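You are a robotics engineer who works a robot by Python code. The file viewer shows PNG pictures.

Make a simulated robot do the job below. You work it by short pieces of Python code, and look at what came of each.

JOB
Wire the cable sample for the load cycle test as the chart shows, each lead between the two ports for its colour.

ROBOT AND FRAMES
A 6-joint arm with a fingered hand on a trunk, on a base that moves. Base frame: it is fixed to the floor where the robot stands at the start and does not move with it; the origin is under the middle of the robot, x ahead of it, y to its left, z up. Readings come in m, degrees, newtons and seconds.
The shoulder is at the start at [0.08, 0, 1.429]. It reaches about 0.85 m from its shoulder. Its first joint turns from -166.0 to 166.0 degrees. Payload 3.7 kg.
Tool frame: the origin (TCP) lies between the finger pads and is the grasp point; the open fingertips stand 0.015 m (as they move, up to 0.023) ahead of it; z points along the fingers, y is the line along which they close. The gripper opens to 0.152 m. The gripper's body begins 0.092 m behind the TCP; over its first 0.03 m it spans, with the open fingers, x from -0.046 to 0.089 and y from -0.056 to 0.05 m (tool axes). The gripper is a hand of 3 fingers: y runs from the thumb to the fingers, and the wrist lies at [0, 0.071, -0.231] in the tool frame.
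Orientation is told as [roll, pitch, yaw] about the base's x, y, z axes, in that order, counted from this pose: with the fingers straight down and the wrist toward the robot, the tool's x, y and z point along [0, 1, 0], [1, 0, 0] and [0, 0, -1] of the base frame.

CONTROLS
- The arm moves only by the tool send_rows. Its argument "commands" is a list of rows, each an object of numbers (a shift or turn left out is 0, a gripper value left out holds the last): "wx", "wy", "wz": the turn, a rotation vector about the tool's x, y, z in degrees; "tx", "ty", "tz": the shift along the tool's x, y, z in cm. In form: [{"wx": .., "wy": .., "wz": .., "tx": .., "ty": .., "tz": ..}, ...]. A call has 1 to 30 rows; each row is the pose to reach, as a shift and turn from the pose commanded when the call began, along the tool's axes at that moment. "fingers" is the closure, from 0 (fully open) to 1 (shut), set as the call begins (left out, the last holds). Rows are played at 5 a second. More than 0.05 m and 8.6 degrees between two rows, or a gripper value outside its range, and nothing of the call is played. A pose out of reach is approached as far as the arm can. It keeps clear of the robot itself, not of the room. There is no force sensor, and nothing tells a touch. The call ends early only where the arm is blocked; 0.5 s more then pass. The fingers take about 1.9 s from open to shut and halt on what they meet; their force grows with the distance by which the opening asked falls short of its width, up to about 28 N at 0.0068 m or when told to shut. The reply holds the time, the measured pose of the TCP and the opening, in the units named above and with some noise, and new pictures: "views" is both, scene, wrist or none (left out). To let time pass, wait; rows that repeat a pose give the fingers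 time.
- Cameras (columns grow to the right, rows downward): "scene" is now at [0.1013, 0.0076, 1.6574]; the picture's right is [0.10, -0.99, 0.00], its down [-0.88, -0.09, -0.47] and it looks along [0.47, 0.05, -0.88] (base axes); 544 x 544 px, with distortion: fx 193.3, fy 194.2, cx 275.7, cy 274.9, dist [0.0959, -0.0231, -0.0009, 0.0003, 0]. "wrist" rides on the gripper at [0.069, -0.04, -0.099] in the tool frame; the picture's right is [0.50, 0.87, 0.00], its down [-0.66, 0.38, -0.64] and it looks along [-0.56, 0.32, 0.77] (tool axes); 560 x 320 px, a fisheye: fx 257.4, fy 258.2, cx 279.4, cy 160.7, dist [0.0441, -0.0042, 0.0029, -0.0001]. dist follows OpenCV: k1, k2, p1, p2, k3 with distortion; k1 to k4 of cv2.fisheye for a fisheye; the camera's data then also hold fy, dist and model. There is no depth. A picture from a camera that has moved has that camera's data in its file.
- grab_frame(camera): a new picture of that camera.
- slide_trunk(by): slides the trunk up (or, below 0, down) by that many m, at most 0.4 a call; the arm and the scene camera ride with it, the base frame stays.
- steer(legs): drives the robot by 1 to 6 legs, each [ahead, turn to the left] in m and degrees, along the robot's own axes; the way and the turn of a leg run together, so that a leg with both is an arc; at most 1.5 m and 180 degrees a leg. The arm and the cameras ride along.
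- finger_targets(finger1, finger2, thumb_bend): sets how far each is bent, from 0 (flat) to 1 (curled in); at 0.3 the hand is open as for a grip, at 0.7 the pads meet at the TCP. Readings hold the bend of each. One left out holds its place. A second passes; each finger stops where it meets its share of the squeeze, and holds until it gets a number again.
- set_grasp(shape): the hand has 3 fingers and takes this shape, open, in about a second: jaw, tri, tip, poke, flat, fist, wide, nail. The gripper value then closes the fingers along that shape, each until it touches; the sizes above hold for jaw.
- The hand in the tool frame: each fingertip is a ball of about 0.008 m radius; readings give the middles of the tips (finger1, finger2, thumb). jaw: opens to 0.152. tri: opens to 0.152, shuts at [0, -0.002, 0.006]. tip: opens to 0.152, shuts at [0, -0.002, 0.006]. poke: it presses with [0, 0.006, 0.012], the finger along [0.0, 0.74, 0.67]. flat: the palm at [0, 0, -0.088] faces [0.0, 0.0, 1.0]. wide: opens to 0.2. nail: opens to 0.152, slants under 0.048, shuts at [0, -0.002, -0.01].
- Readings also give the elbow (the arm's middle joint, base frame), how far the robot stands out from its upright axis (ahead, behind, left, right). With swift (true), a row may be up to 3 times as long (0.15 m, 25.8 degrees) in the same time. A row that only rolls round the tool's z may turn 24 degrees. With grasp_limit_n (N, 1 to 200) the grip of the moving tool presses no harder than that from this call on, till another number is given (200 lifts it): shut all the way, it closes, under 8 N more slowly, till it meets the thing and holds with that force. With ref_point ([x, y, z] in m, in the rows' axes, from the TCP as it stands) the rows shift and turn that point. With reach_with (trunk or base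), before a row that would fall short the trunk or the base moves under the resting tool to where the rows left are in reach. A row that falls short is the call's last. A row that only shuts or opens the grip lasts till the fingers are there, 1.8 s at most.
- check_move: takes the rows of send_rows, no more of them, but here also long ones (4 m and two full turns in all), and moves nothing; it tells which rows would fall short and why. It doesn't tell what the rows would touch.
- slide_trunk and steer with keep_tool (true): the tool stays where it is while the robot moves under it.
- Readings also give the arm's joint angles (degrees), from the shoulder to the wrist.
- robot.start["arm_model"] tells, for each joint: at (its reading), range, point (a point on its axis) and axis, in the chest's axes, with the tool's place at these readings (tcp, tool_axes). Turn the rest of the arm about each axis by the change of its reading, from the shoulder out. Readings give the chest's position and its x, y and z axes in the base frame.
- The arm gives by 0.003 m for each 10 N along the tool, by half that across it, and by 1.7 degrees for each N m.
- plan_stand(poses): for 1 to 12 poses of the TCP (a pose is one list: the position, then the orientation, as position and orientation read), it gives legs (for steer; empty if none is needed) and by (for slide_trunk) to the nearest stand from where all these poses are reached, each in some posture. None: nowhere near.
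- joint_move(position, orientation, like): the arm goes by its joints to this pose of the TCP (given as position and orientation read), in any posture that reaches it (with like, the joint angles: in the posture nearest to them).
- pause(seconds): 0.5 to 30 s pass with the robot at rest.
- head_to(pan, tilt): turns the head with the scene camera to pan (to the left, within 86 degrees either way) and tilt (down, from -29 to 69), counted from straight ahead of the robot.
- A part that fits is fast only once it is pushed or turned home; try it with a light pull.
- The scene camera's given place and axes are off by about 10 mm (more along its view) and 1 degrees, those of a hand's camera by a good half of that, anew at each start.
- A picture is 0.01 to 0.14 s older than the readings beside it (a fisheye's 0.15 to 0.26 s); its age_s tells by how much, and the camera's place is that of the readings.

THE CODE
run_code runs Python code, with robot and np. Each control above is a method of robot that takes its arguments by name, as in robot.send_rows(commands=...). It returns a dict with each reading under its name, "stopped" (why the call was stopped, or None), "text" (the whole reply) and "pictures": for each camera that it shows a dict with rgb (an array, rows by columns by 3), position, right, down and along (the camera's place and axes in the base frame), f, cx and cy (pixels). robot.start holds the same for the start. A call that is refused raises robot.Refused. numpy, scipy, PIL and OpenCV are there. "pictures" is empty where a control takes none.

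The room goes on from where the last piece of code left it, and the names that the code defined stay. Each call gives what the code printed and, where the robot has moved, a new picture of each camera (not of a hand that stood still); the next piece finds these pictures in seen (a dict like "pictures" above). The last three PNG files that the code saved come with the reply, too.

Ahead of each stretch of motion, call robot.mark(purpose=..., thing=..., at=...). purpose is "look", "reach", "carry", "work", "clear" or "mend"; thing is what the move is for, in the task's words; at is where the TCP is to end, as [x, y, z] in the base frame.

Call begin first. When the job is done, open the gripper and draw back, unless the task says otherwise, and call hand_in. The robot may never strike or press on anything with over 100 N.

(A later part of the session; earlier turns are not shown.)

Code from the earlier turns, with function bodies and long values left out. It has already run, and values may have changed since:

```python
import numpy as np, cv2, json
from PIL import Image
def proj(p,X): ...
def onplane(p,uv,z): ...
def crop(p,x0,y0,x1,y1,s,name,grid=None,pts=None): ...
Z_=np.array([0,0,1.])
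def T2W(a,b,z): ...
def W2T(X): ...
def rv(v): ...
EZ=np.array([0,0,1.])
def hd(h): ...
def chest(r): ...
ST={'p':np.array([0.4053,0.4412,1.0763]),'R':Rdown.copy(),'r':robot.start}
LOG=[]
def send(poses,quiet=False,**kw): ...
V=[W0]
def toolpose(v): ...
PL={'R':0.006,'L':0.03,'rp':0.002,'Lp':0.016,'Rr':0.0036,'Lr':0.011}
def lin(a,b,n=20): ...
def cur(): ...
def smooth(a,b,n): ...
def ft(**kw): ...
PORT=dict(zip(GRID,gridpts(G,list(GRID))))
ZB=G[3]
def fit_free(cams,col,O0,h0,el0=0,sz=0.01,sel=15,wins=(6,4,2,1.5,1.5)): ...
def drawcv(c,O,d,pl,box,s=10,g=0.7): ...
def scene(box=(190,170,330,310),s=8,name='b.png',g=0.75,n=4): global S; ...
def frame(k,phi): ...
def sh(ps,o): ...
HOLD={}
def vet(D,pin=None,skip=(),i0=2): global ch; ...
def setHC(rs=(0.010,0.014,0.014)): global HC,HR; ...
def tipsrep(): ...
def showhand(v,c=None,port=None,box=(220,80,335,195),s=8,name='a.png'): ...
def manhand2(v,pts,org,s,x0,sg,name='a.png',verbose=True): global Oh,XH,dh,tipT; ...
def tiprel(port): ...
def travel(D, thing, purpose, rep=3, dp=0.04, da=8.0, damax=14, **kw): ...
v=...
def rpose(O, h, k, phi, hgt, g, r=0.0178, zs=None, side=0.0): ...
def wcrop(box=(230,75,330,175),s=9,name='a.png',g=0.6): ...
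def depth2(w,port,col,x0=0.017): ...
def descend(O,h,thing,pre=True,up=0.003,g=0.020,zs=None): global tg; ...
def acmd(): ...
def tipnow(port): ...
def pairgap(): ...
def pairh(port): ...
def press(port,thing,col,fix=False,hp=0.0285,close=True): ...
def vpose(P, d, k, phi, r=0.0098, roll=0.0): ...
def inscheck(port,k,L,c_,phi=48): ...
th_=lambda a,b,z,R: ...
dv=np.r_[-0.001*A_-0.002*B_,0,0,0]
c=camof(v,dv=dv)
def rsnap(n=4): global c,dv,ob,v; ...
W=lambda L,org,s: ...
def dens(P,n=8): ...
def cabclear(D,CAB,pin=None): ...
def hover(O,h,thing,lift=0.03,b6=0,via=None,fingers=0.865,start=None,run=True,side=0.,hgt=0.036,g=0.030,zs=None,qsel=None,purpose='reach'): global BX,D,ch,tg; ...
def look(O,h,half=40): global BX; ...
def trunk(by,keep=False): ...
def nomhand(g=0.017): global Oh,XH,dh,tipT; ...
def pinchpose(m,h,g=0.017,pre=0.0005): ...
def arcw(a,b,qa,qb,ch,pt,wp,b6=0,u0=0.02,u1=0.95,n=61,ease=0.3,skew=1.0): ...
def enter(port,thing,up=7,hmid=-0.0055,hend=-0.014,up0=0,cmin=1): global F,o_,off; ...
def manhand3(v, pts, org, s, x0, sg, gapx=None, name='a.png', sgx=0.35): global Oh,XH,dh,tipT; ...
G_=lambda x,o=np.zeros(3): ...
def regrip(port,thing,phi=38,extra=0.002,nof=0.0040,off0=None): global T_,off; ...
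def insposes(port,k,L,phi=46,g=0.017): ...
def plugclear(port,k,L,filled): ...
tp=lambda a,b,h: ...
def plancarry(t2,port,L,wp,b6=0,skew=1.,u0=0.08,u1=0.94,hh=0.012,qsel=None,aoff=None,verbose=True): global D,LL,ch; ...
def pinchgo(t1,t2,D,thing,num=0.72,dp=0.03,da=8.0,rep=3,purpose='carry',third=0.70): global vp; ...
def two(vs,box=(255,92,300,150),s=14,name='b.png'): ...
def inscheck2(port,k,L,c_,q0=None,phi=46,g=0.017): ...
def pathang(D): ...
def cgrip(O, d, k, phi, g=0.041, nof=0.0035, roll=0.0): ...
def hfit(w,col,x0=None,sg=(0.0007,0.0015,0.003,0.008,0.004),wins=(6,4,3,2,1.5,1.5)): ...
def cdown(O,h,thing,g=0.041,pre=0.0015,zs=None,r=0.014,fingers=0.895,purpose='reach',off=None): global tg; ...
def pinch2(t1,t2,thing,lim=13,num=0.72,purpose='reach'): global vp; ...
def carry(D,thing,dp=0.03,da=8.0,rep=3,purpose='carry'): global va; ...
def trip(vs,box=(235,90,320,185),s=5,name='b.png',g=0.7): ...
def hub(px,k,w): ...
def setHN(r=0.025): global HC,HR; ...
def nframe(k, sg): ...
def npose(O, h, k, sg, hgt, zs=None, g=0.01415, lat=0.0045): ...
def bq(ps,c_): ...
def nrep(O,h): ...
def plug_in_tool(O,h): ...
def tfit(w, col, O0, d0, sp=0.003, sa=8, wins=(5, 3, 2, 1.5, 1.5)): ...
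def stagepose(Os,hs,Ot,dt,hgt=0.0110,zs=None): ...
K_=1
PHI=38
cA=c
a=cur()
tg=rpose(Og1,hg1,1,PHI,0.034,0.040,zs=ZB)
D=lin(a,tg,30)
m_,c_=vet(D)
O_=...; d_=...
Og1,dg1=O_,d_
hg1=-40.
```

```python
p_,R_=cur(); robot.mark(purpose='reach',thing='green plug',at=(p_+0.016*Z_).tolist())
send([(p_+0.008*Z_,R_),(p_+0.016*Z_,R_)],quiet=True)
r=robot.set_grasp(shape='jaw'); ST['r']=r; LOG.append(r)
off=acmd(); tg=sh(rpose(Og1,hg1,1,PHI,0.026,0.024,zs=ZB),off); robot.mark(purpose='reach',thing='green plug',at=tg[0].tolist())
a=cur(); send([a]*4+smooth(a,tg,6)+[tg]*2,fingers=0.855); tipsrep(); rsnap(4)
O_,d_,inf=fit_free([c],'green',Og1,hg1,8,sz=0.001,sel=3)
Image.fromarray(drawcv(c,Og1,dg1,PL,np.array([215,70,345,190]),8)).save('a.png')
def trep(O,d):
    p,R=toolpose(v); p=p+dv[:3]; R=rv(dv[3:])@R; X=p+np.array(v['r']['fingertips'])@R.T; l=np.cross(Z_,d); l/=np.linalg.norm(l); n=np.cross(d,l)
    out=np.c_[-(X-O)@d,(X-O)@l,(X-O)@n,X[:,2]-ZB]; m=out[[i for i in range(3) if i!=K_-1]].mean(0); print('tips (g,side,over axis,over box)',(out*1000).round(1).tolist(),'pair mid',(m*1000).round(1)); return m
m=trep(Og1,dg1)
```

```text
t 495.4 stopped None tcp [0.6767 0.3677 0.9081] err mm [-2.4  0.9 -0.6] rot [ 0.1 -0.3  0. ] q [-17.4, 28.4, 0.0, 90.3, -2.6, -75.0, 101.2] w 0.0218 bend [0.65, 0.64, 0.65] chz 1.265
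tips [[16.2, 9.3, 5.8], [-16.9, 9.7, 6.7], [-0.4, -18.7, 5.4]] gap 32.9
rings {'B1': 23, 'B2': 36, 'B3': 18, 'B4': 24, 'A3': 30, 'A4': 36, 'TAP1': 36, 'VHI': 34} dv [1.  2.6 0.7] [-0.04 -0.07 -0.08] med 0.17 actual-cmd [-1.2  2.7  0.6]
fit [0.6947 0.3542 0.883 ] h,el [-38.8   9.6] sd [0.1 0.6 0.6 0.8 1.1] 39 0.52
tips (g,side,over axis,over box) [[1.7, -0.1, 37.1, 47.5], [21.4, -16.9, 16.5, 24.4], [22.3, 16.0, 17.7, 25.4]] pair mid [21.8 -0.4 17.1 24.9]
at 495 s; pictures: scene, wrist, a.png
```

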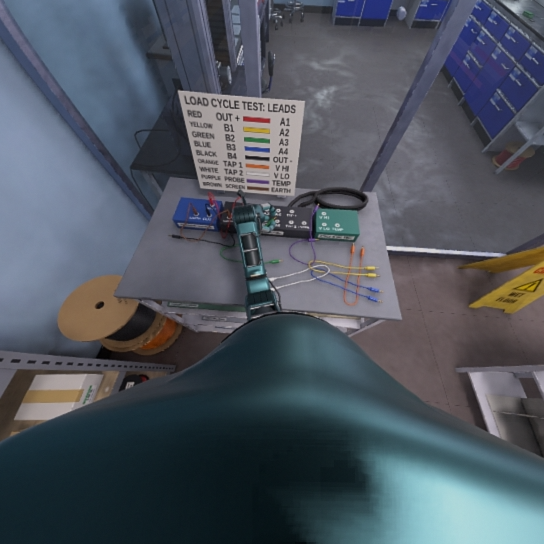

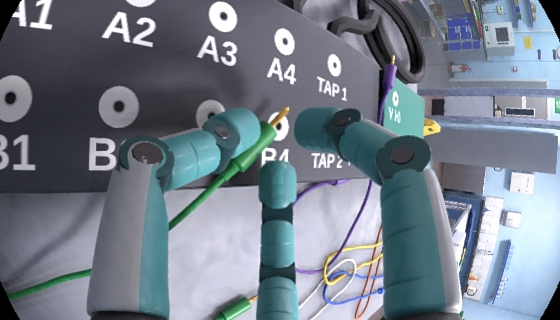

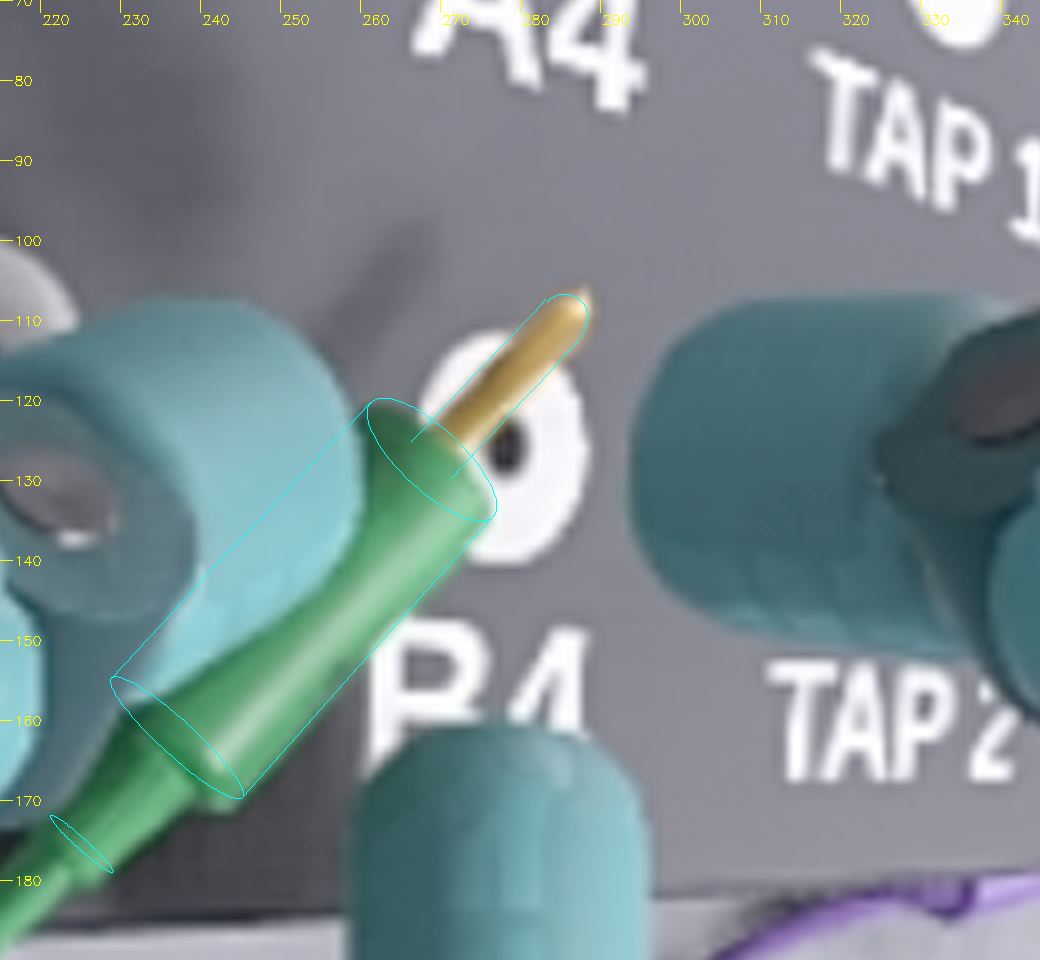

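```python
ch=chest(ST['r'])
for L in (185,200,215,230,245,260): print(L,inscheck2('A3',1,L,ch,phi=42))
p_,R_=cur(); dh_=hd(hg1); l_=np.cross(Z_,dh_); dn=m[3]-0.0110
g_after=m[0]+dn*dg1[2]; o=(g_after-0.0165)*dh_-m[1]*l_; t2=(p_+o-dn*Z_,R_); t1=(p_+0.9*o-0.5*dn*Z_,R_)
setHC((0.011,0.018,0.018)); vet([t1,t2,t2])
robot.mark(purpose='reach',thing='green plug',at=t2[0].tolist())
ft(finger1=0.688); send([t1,(t2[0]+0.002*Z_,R_),t2,t2,t2],grasp_limit_n=200); rsnap(3); m=trep(Og1,dg1)
Image.fromarray(drawcv(c,Og1,dg1,PL,np.array([225,85,335,185]),9)).save('a.png')
```

```text
185 [(49, [-17, 35, 0, 72, -53, -61, -87], -93, 60)]
200 [(59, [-11, 32, 0, 78, -35, -49, -107], -112, 48)]
215 [(37, [-4, 32, 0, 78, -9, -41, -133], -135, 40)]
230 [(8, [1, 36, 0, 70, 22, -40, -164], -161, 39)]
245 [(6, [6, 44, 0, 54, -132, 45, -14], -8, 44)]
260 []
q end [-16.  29.   0.  87.  -2. -72. 100.] margin 41.5 min|q6| 72.0 {'table': (52, 6, 2), 'box': (-1, 6, 2), 'chart': (114, 19, 2), 'plugs': (82, 16, 2)}
t 496.7 stopped None tcp [0.6766 0.3678 0.9083] err mm [-2.5  1.  -0.4] rot [ 0.1 -0.3  0. ] q [-17.4, 28.4, 0.0, 90.4, -2.6, -75.0, 101.2] w 0.013 bend [0.68, 0.64, 0.65] chz 1.265
tips r,z [(0.0137, 0.0061), (0.0195, 0.0067), (0.0187, 0.0054)]
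t 497.8 stopped None tcp [0.6815 0.364  0.8961] err mm [-3.5  1.5  1.3] rot [ 0.2 -0.5  0.1] q [-16.7, 28.2, 0.0, 87.7, -2.1, -72.0, 100.6] w 0.0112 bend [0.68, 0.64, 0.65] chz 1.2651
rings {'B2': 34, 'B3': 14, 'B4': 10, 'TEMP': 17, 'A3': 27, 'A4': 36, 'TAP1': 36, 'VHI': 36} dv [0.3 2.6 1.1] [ 0.14  0.01 -0.02] med 0.21 actual-cmd [-2.   2.8  2.6]
tips (g,side,over axis,over box) [[2.3, 0.4, 19.6, 30.1], [16.6, -16.7, 3.7, 12.4], [17.0, 15.8, 5.1, 13.7]] pair mid [16.8 -0.5  4.4 13.1]
at 498 s; pictures: scene, wrist, a.png
```

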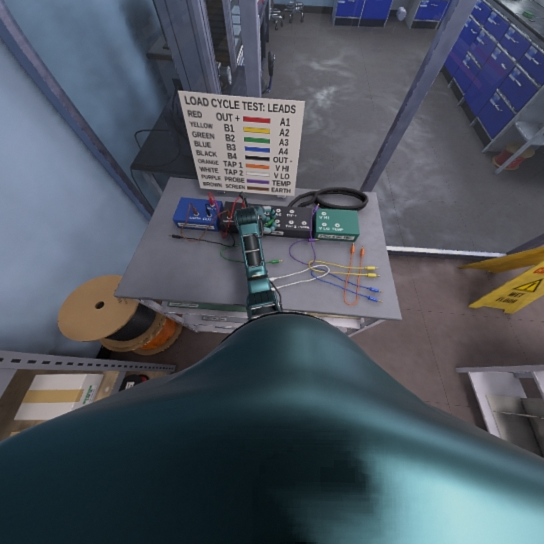

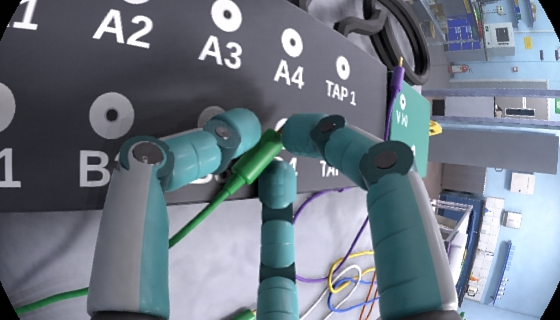

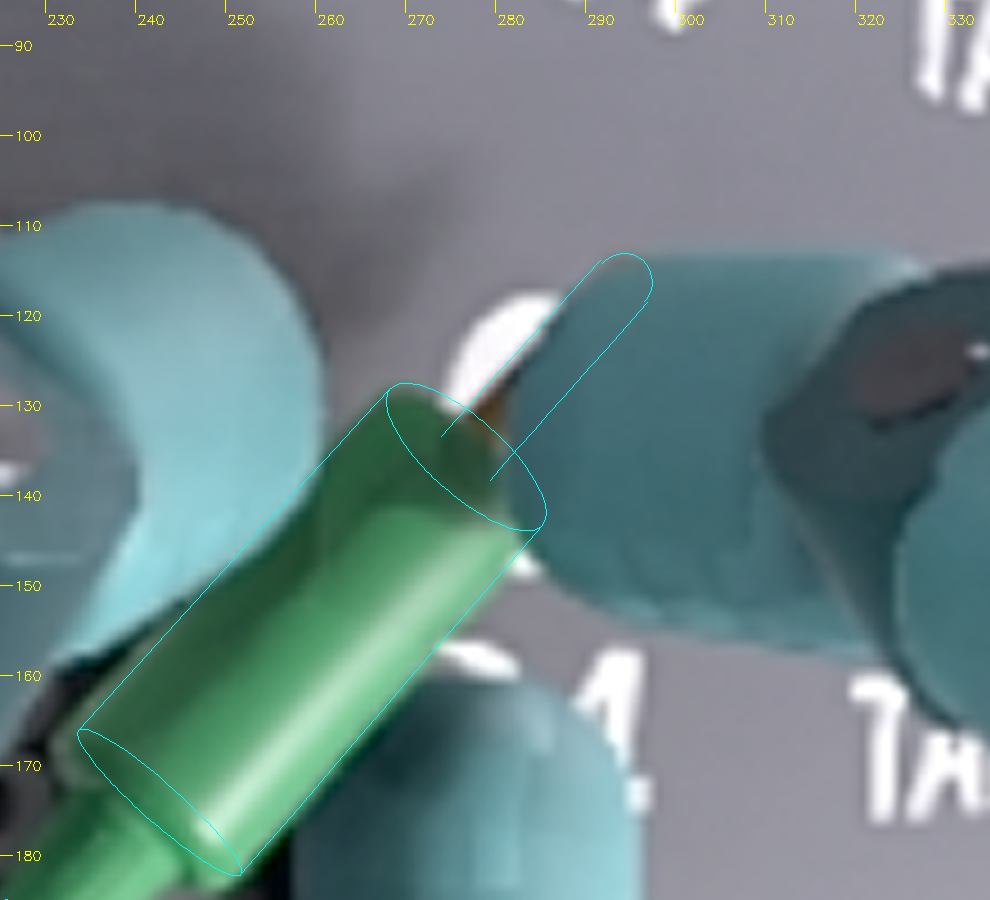

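```python
PHI=46; nomhand(0.017); t2=cur()
wp=[(0.700,0.362,0.925),(0.735,0.378,0.945)]
m_,c_=plancarry(t2,'A3',210,wp,b6=0,u0=0.10,u1=0.92,hh=0.012,aoff=np.array(acmd())*[1,1,0.3],qsel=lambda q:q[5]<0)
print(pathang(D))
```

```text
[[0.713, 0.339, 0.882], [0.715, 0.338, 0.894], [0.722, 0.345, 0.914], [0.727, 0.359, 0.932], [0.73, 0.377, 0.944], [0.733, 0.394, 0.946], [0.736, 0.404, 0.939], [0.741, 0.405, 0.926], [0.747, 0.397, 0.911], [0.753, 0.387, 0.897], [0.76, 0.386, 0.884]]
q end [  -5.   30.    0.   82.  -16.  -41. -123.] margin 40.9 min|q6| 41.0 {'table': (20, 19, 34), 'box': (0, 16, 25), 'chart': (52, 14, 60), 'plugs': (75, 8, 60)}
228.58323460195248
at 498 s; pictures: none, as the robot has not moved
```

```python
for b6,wp in ((-20,[(0.695,0.364,0.930),(0.730,0.378,0.955)]),(-30,[(0.695,0.364,0.930),(0.730,0.378,0.955)]),(15,[(0.695,0.364,0.930),(0.730,0.378,0.955)])):
    m_,c_=plancarry(t2,'A3',210,wp,b6=b6,u0=0.10,u1=0.92,hh=0.012,aoff=np.array(acmd())*[1,1,0.3],qsel=lambda q:q[5]<0,verbose=False); print(pathang(D), [int(np.degrees(np.arcsin(-(R@EZ)[2]))) for p,R in D[::6]])
```

```text
q end [  -5.   30.    0.   82.  -16.  -41. -123.] margin 28.6 min|q6| 41.0 {'table': (59, 12, 2), 'box': (6, 12, 2), 'chart': (52, 14, 60), 'plugs': (75, 8, 60)}
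228.04807244464465 [38, 38, 27, 19, 14, 13, 17, 24, 34, 42, 44]
q end [  -5.   30.    0.   82.  -16.  -41. -123.] margin 15.6 min|q6| 41.0 {'table': (59, 12, 2), 'box': (6, 12, 2), 'chart': (52, 14, 60), 'plugs': (72, 19, 16)}
230.91963269456312 [38, 38, 29, 24, 22, 23, 25, 30, 37, 43, 44]
q end [  -5.   30.    0.   82.  -16.  -41. -123.] margin 40.4 min|q6| 22.0 {'table': (3, 19, 33), 'box': (-15, 19, 41), 'chart': (52, 14, 60), 'plugs': (75, 8, 60)}
234.3874198570336 [38, 38, 20, 0, -15, -20, -11, 5, 25, 41, 44]
at 498 s; pictures: none, as the robot has not moved
```

```python
wp=[(0.695,0.364,0.930),(0.730,0.378,0.955)]
m_,c_=plancarry(t2,'A3',210,wp,b6=-30,u0=0.10,u1=0.92,hh=0.012,aoff=np.array(acmd())*[1,1,0.3],qsel=lambda q:q[5]<0,verbose=False)
robot.mark(purpose='reach',thing='green plug',at=t2[0].tolist())
ft(finger1=0.703); ft(finger2=0.72,thumb_bend=0.72); tipsrep(); t_=np.array(ST['r']['fingertips']); r2,r3=np.hypot(*t_[1,:2]),np.hypot(*t_[2,:2])
if 0.020<pairgap()<0.029 and abs(r2-r3)<0.005:
    carry(D,'green plug',dp=0.03,da=12,rep=2)
    hfit(v,'green',x0=[0,-0.004,0.016,0,0]); tiprel('A3'); showhand(v,c,'A3',box=(225,85,335,185),s=9)
else:
    rsnap(3); wcrop()
```

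```text
q end [  -5.   30.    0.   82.  -16.  -41. -123.] margin 15.6 min|q6| 41.0 {'table': (59, 12, 2), 'box': (6, 12, 2), 'chart': (52, 14, 60), 'plugs': (72, 19, 16)}
t 498.7 stopped None tcp [0.6815 0.3639 0.896 ] err mm [-3.4  1.4  1.2] rot [ 0.2 -0.5  0.1] q [-16.6, 28.2, 0.0, 87.7, -2.1, -72.0, 100.6] w 0.0088 bend [0.7, 0.64, 0.64] chz 1.2651
tips r,z [(0.008, 0.0054), (0.0195, 0.0067), (0.0184, 0.0064)]
t 499.8 stopped None tcp [0.6803 0.364  0.8945] err mm [-4.6  1.5 -0.3] rot [ 0.1 -0.3  0. ] q [-16.7, 28.2, 0.0, 87.6, -2.1, -72.1, 100.6] w 0.0027 bend [0.7, 0.65, 0.7] chz 1.2651
tips r,z [(0.008, 0.0054), (0.0156, 0.0079), (0.0118, 0.0082)]
tips [[6.8, 4.2, 5.4], [-13.2, 8.4, 7.9], [-0.2, -11.8, 8.2]] gap 24.0
t 505.0 stopped None tcp [0.7416 0.3768 0.9178] err mm [-2.3  0.2 -1.5] rot [-0.1 -0.2 -0. ] q [-5.5, 29.0, 0.0, 83.5, -16.7, -41.3, -123.2] w 0.0019 bend [0.7, 0.65, 0.7] chz 1.265
tips [[6.8, 4.2, 5.4], [-15.2, 8.0, 9.2], [-0.1, -11.2, 8.0]] gap 24.5
rings {'SCREEN': 18, 'B1': 8, 'B3': 17, 'B4': 36, 'A1': 24, 'A3': 18, 'A4': 36, 'OUT-': 4, 'OUT+': 12} dv [ 0.9 -2.  -0.8] [0.3  0.04 0.25] med 0.18 actual-cmd [-3.  -1.1 -0.3]
hand fit [ 0.  -4.1 15.1 -1.7 -0.7] sd [0.6 1.2 0.4 6.1 3.5] 3 0.26
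tip rel port [-1.  -3.4 11.9] tilt deg [1.3 1.6]
at 509 s; pictures: scene, wrist, a.png
```

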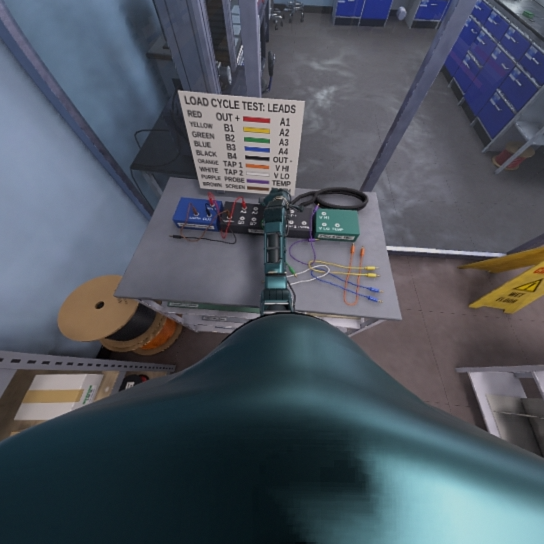

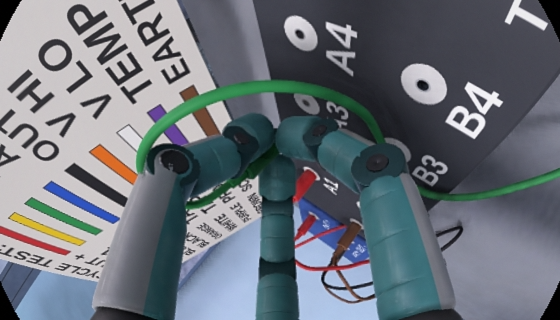

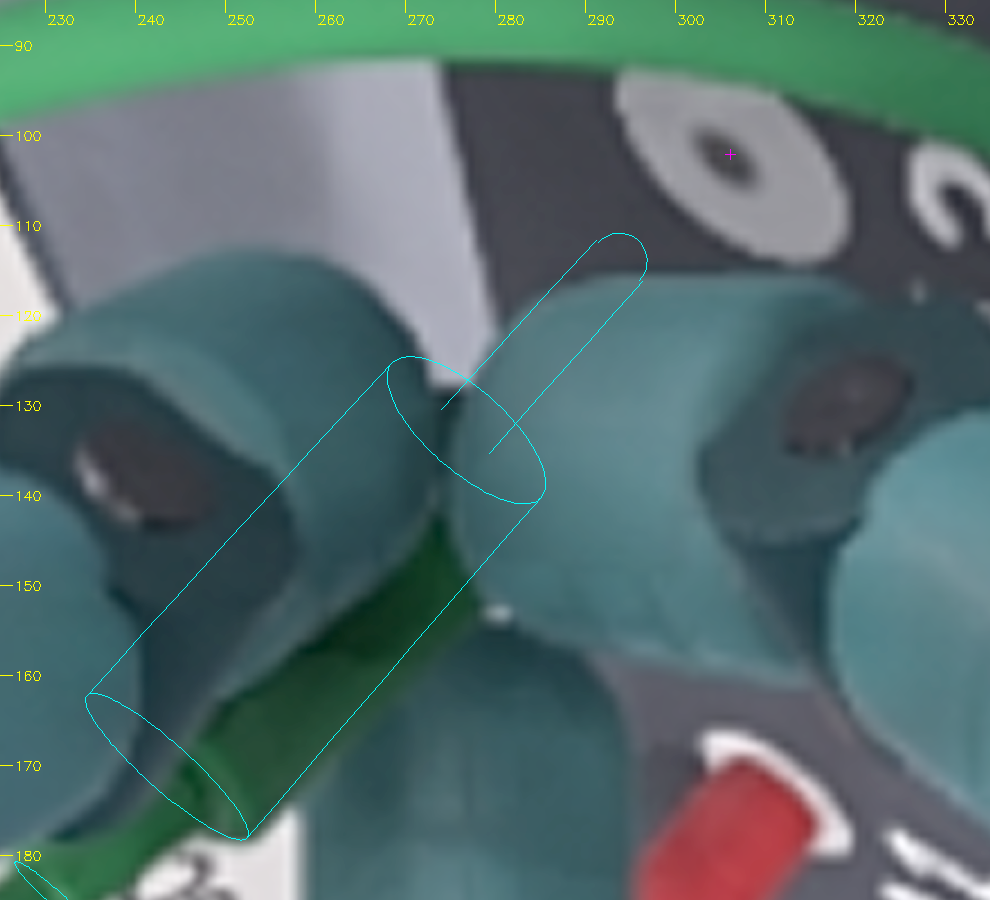

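```python
wcrop((205,110,315,210),10,'a.png',0.45); print(v['nf'],len(V))
o=crop(V[-2],205,110,315,210,10,None,10); Image.fromarray((255*(o/255.)**0.6).astype(np.uint8)).save('b.png')
```

```text
(6, 3) 178
at 509 s; pictures: a.png, b.png
```

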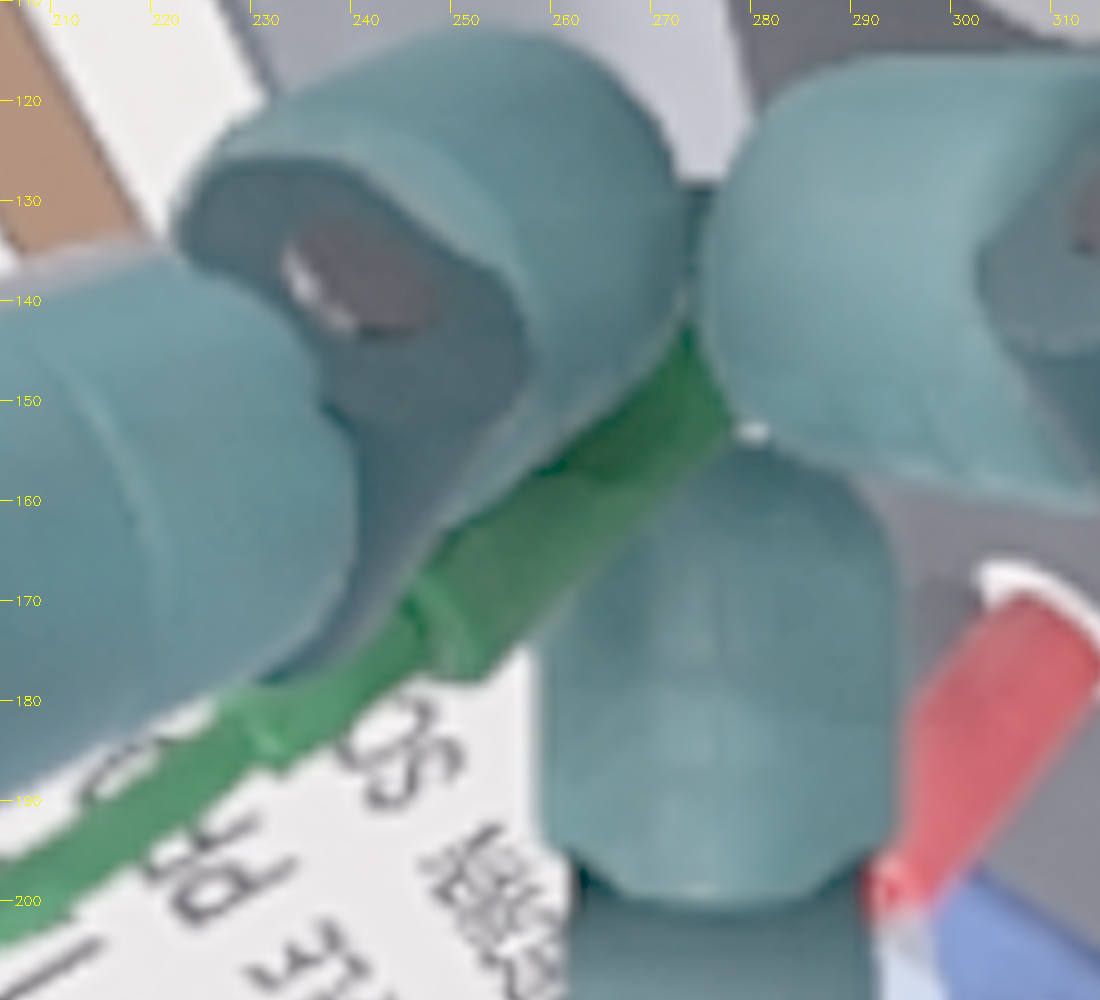

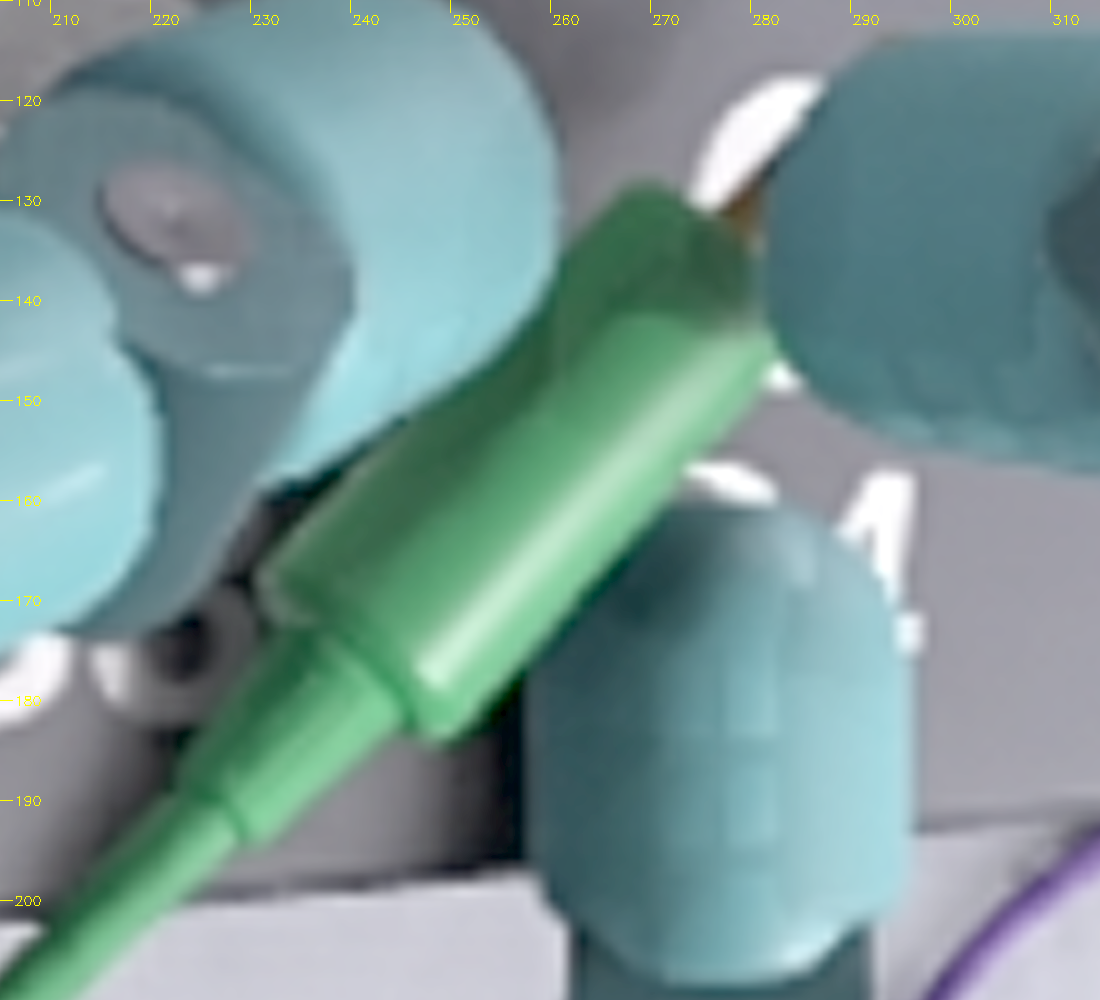

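```python
vh=v
robot.mark(purpose='look',thing='green plug',at=cur()[0].tolist())
ft(finger1=0.635); tipsrep(); rsnap(2); print(v['nf']); wcrop((215,95,325,195),10,'a.png',0.5)
```

```text
t 510.5 stopped None tcp [0.7416 0.3769 0.9177] err mm [-2.4  0.3 -1.6] rot [ 0.  -0.2 -0. ] q [-5.5, 29.0, 0.0, 83.5, -16.7, -41.3, -123.1] w 0.0133 bend [0.63, 0.64, 0.7] chz 1.265
tips r,z [(0.0219, 0.006), (0.0172, 0.0092), (0.0112, 0.008)]
tips [[18.6, 11.6, 6.0], [-15.2, 8.0, 9.2], [-0.1, -11.2, 8.0]] gap 24.5
rings {'SCREEN': 28, 'B1': 36, 'B2': 17, 'B4': 36, 'A1': 24, 'A2': 19, 'A3': 8, 'A4': 36, 'OUT-': 4, 'OUT+': 11} dv [ 0.9 -2.  -0.8] [0.27 0.07 0.24] med 0.18 actual-cmd [-3.  -1.1 -0.3]
(3, 2)
at 513 s; pictures: scene, wrist, a.png
```

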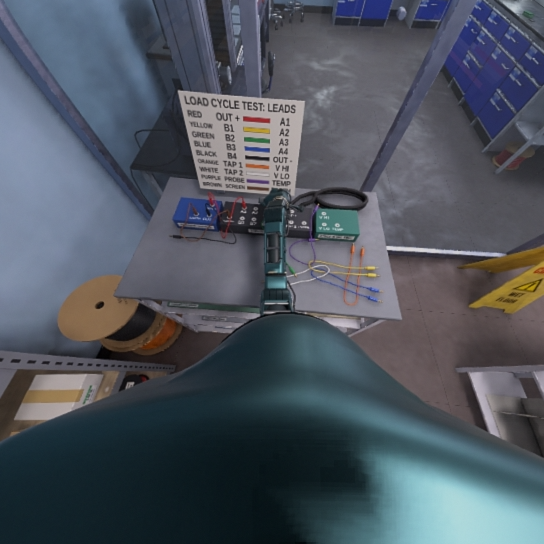

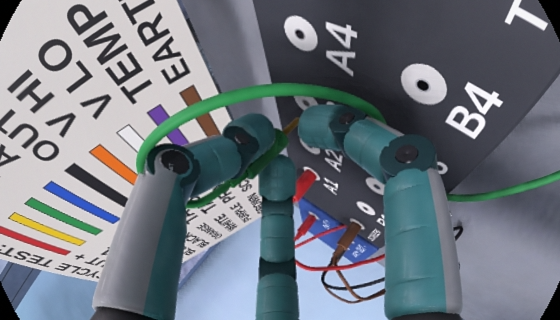

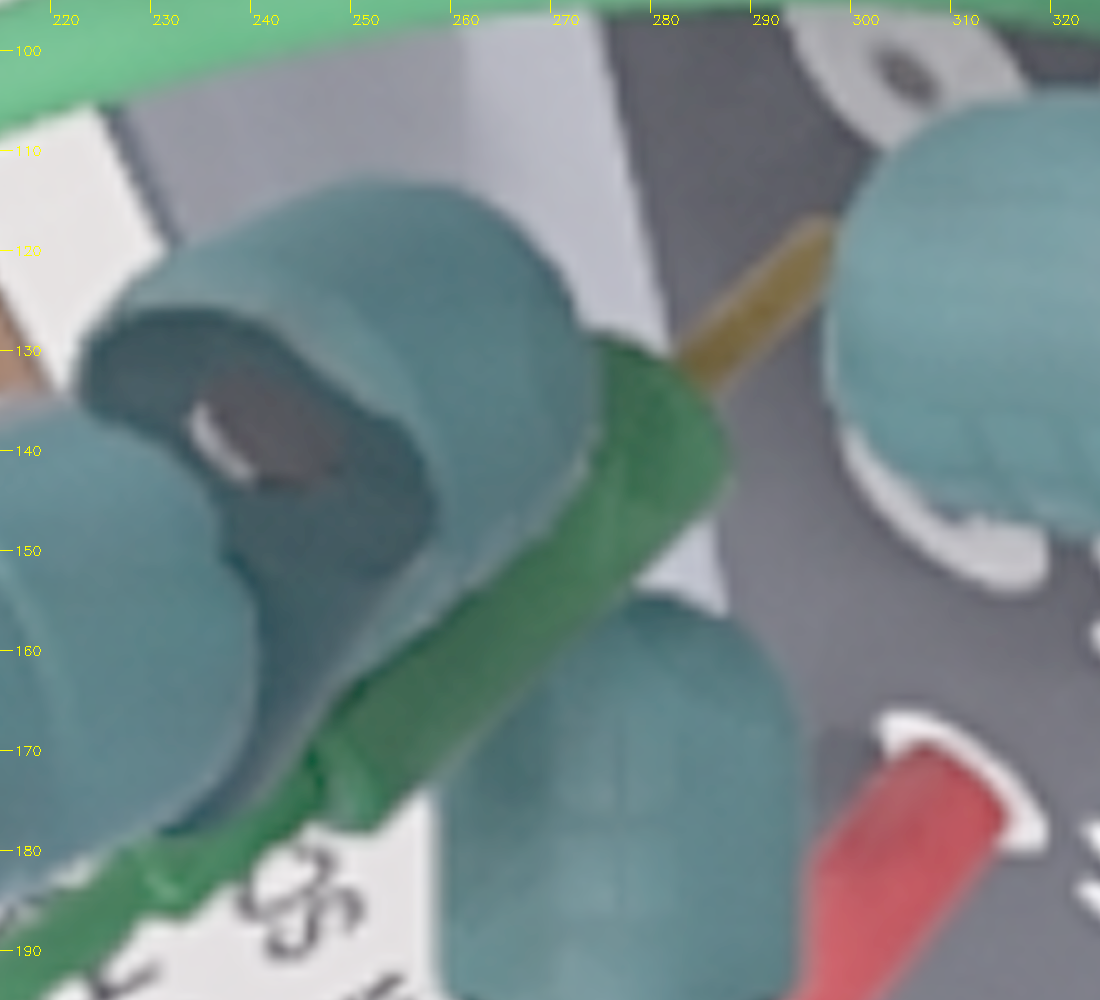

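```python
pts={'side':[(400,812),(440,775),(520,697),(600,618),(660,560),(710,508)],'front':[(600,330),(650,345),(695,385),(722,430),(731,470)],'back':[(335,745),(358,790),(360,825)],
 'pin':[(690,330),(740,278),(790,230),(735,368),(780,322),(820,283)],'apex':[(815,215),(835,218)],'rel':[(152,850),(172,885)]}
def pinprior():
    t_=np.array(ST['r']['fingertips']); ab=[i for i in range(3) if i!=K_-1]; Fr=frame(K_,HOLD['phi']); u=(t_[ab[0]]-t_[ab[1]])@Fr; u=u/u[0]; m=t_[ab].mean(0)@Fr
    return [m[0]+0.005*u[1],-0.004,0.016,0,-np.degrees(u[2])/1000]
x0=pinprior(); print(np.array(x0)*1000)
for sg in ((0.0006,0.002,0.003,0.008,0.003),(0.003,0.004,0.003,0.012,0.008),(0.0006,0.002,0.003,0.008,0.003)):
    manhand2(v,pts,(215,95),10,x0,sg); tiprel('A3')
showhand(v,c,'A3',box=(215,95,325,195),s=10);
```

```text
[-1.7614 -4.     16.      0.     -3.9517]
manfit [-1.9 -4.6 15.8 -1.4 -5.4  1.7] sd [0.4 0.6 0.2 0.7 0.5 0.1] rms 0.39
tip rel port [-3.1  0.7 11.4] tilt deg [-1.4  5.5]
manfit [-1.9 -4.7 15.8 -1.3 -5.4  1.7] sd [0.5 0.8 0.3 0.9 0.6 0.1] rms 0.39
tip rel port [-3.1  0.8 11.4] tilt deg [-1.4  5.4]
manfit [-1.9 -4.6 15.8 -1.4 -5.4  1.7] sd [0.4 0.6 0.2 0.7 0.5 0.1] rms 0.39
tip rel port [-3.1  0.7 11.4] tilt deg [-1.4  5.5]
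at 513 s; pictures: a.png
```

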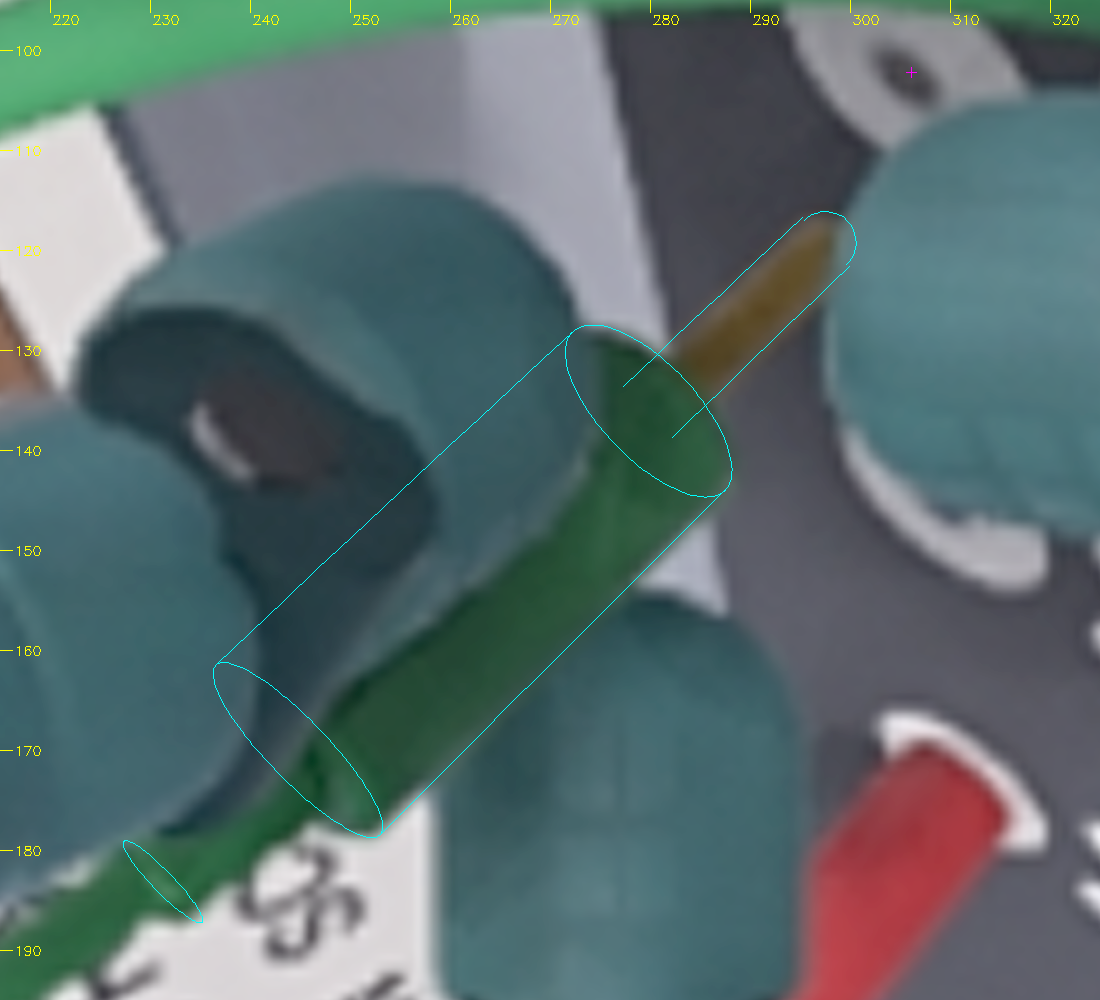

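```python
robot.mark(purpose='carry',thing='green plug',at=(PORT['A3']+0.03*Z_).tolist())
ft(finger1=0.70); tipsrep(); setHC((0.009,0.016,0.012))
ok=enter('A3','green plug',up=7); print(ok)
```

```text
t 514.2 stopped None tcp [0.7416 0.3769 0.9177] err mm [-2.4  0.3 -1.6] rot [ 0.  -0.2 -0. ] q [-5.5, 29.0, 0.0, 83.5, -16.7, -41.3, -123.1] w 0.0015 bend [0.7, 0.64, 0.7] chz 1.265
tips r,z [(0.0074, 0.0067), (0.0172, 0.0092), (0.0112, 0.008)]
tips [[6.6, 3.4, 6.7], [-15.2, 8.0, 9.2], [-0.1, -11.2, 8.0]] gap 24.5
q end [  -8.   33.    0.   77.  -24.  -45. -125.] margin 47.0 min|q6| 37.0 {'table': (57, 0, 3), 'box': (3, 0, 3), 'chart': (48, 14, 3), 'plugs': (62, 8, 3)}
t 516.2 stopped None tcp [0.7438 0.3806 0.9022] err mm [-2.5  1.4 -1. ] rot [ 0.1  0.1 -0.1] q [-7.5, 28.8, 0.0, 80.3, -24.0, -37.7, -121.1] w 0.0 bend [0.7, 0.69, 0.7] chz 1.265
tips [[6.8, 3.9, 7.6], [-9.0, 4.9, 5.3], [0.2, -8.0, 7.5]] gap 16.0
rings {'SCREEN': 27, 'B1': 31, 'B2': 9, 'B4': 34, 'A1': 15, 'A2': 14, 'A3': 12, 'A4': 20, 'OUT+': 14} dv [ 0.4 -2.   0. ] [0.26 0.05 0.23] med 0.21 actual-cmd [-2.  -0.3 -0.5]
tip rel port [ 0.7  0.9 -5.7] tilt deg [-0.3  0.2]
lag -0.1
t 517.4 stopped None tcp [0.7443 0.3806 0.8964] err mm [-1.5  1.7 -0.4] rot [ 0.1 -0.1  0.1] q [-8.6, 32.1, 0.0, 77.7, -24.4, -44.4, -124.7] w 0.0 bend [0.7, 0.69, 0.7] chz 1.265
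tips [[6.8, 3.9, 7.6], [-9.0, 4.9, 5.3], [0.2, -8.0, 7.5]] gap 16.0
rings {'SCREEN': 28, 'B1': 36, 'B2': 16, 'B4': 36, 'A1': 9, 'A3': 7, 'A4': 26} dv [ 0.7 -1.1  1. ] [ 0.48 -0.13  0.17] med 0.17 actual-cmd [-2.1  0.3  0.8]
tip rel port [ -3.3  -1.1 -12.7] tilt deg [-6.2 -3.1]
tip centres rel port [[-14.7, -11.1, 13.8], [-11.8, 1.8, 22.8], [-3.6, -11.9, 21.7]] pair mid [-7.7 -5.  22.2]
lag 1.1
True
at 517 s; pictures: scene, wrist, b.png, a.png
```

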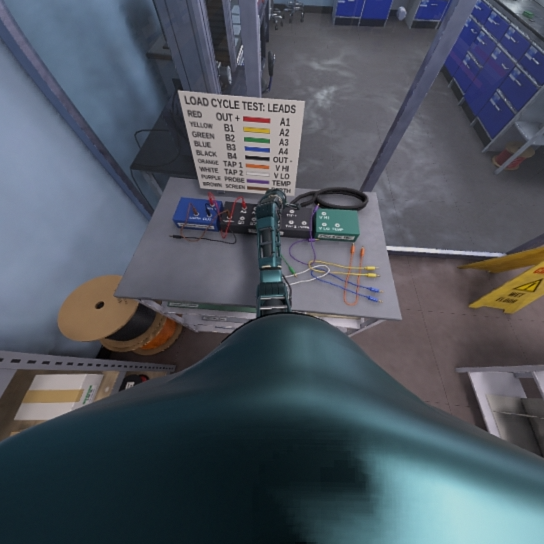

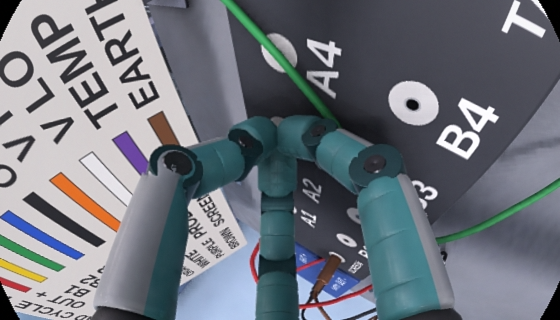

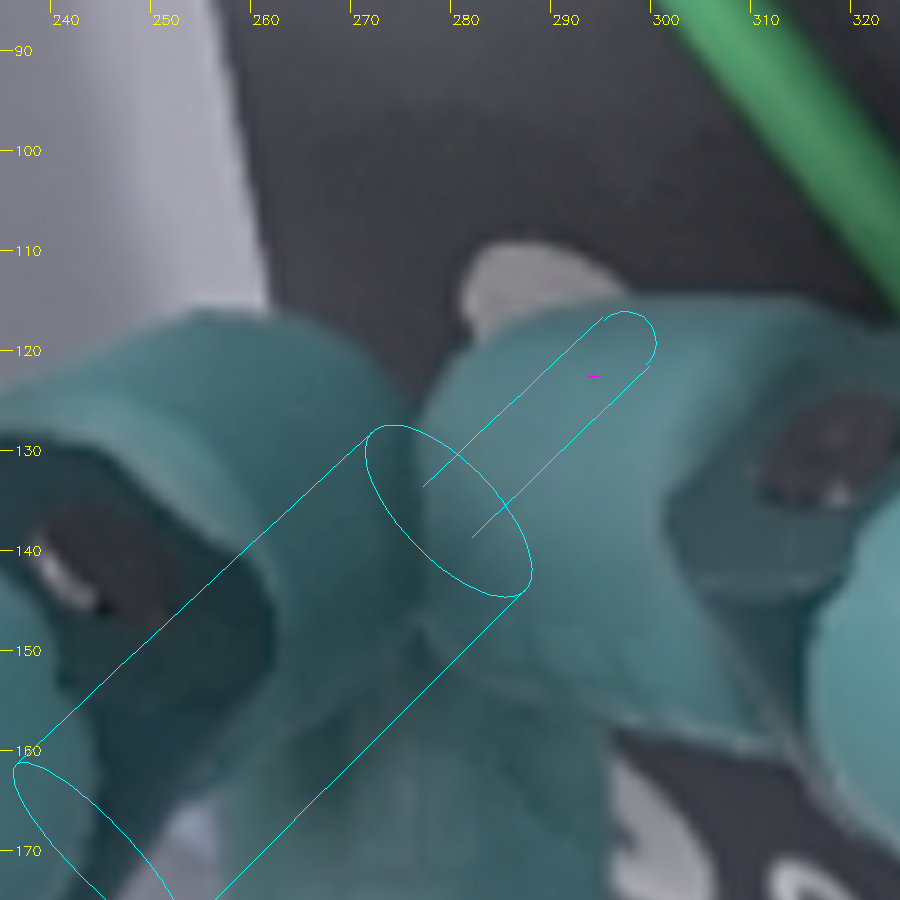

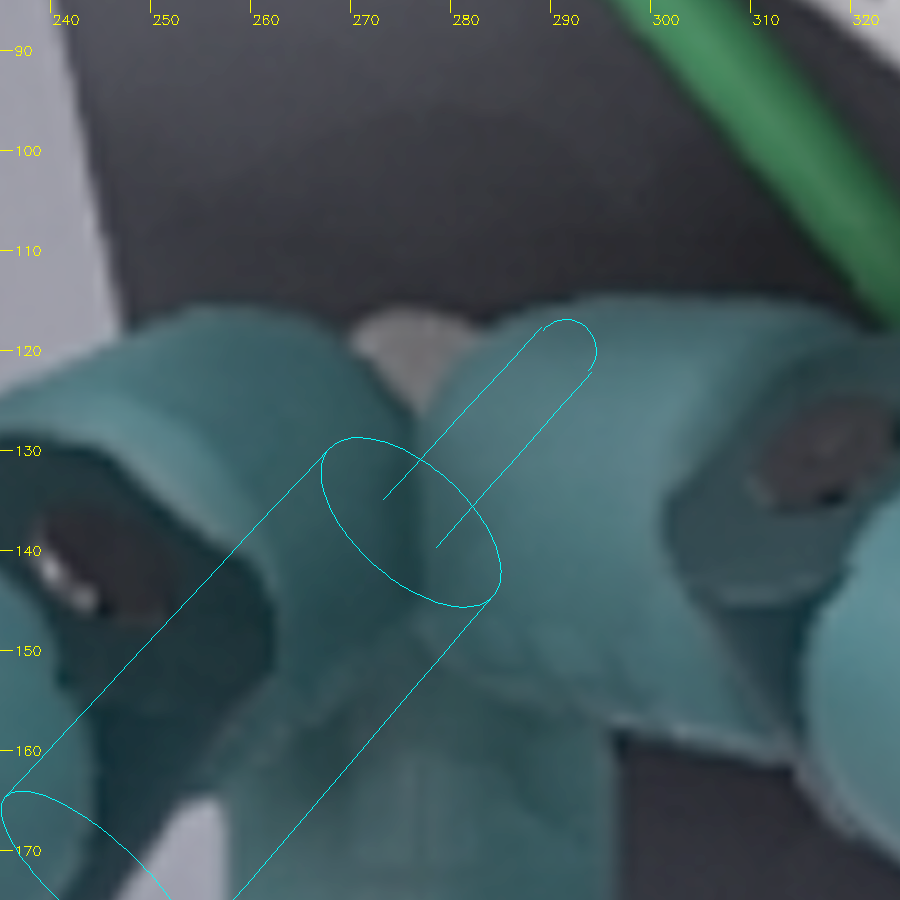

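```python
scene((230,180,350,300),9,'a.png',0.75,3)
Image.fromarray((255*(v['rgb']/255.)**0.7).astype(np.uint8)).resize((1400,800),Image.LANCZOS).save('b.png')
print(W2T(c['position']))
for z in (ZB+0.002,ZB+0.012): print(W2T(onplane(c,np.array([[222,2],[280,55],[333,118],[445,240],[558,182]],float),z)).round(3).tolist())
```

```text
[0.6988 0.2781 0.954 ]
[[0.786, 0.318, 0.875], [0.756, 0.338, 0.875], [0.728, 0.361, 0.875], [0.646, 0.408, 0.875], [0.634, 0.335, 0.875]]
[[0.775, 0.313, 0.885], [0.749, 0.33, 0.885], [0.724, 0.35, 0.885], [0.653, 0.392, 0.885], [0.642, 0.328, 0.885]]
at 517 s; pictures: a.png, b.png
```

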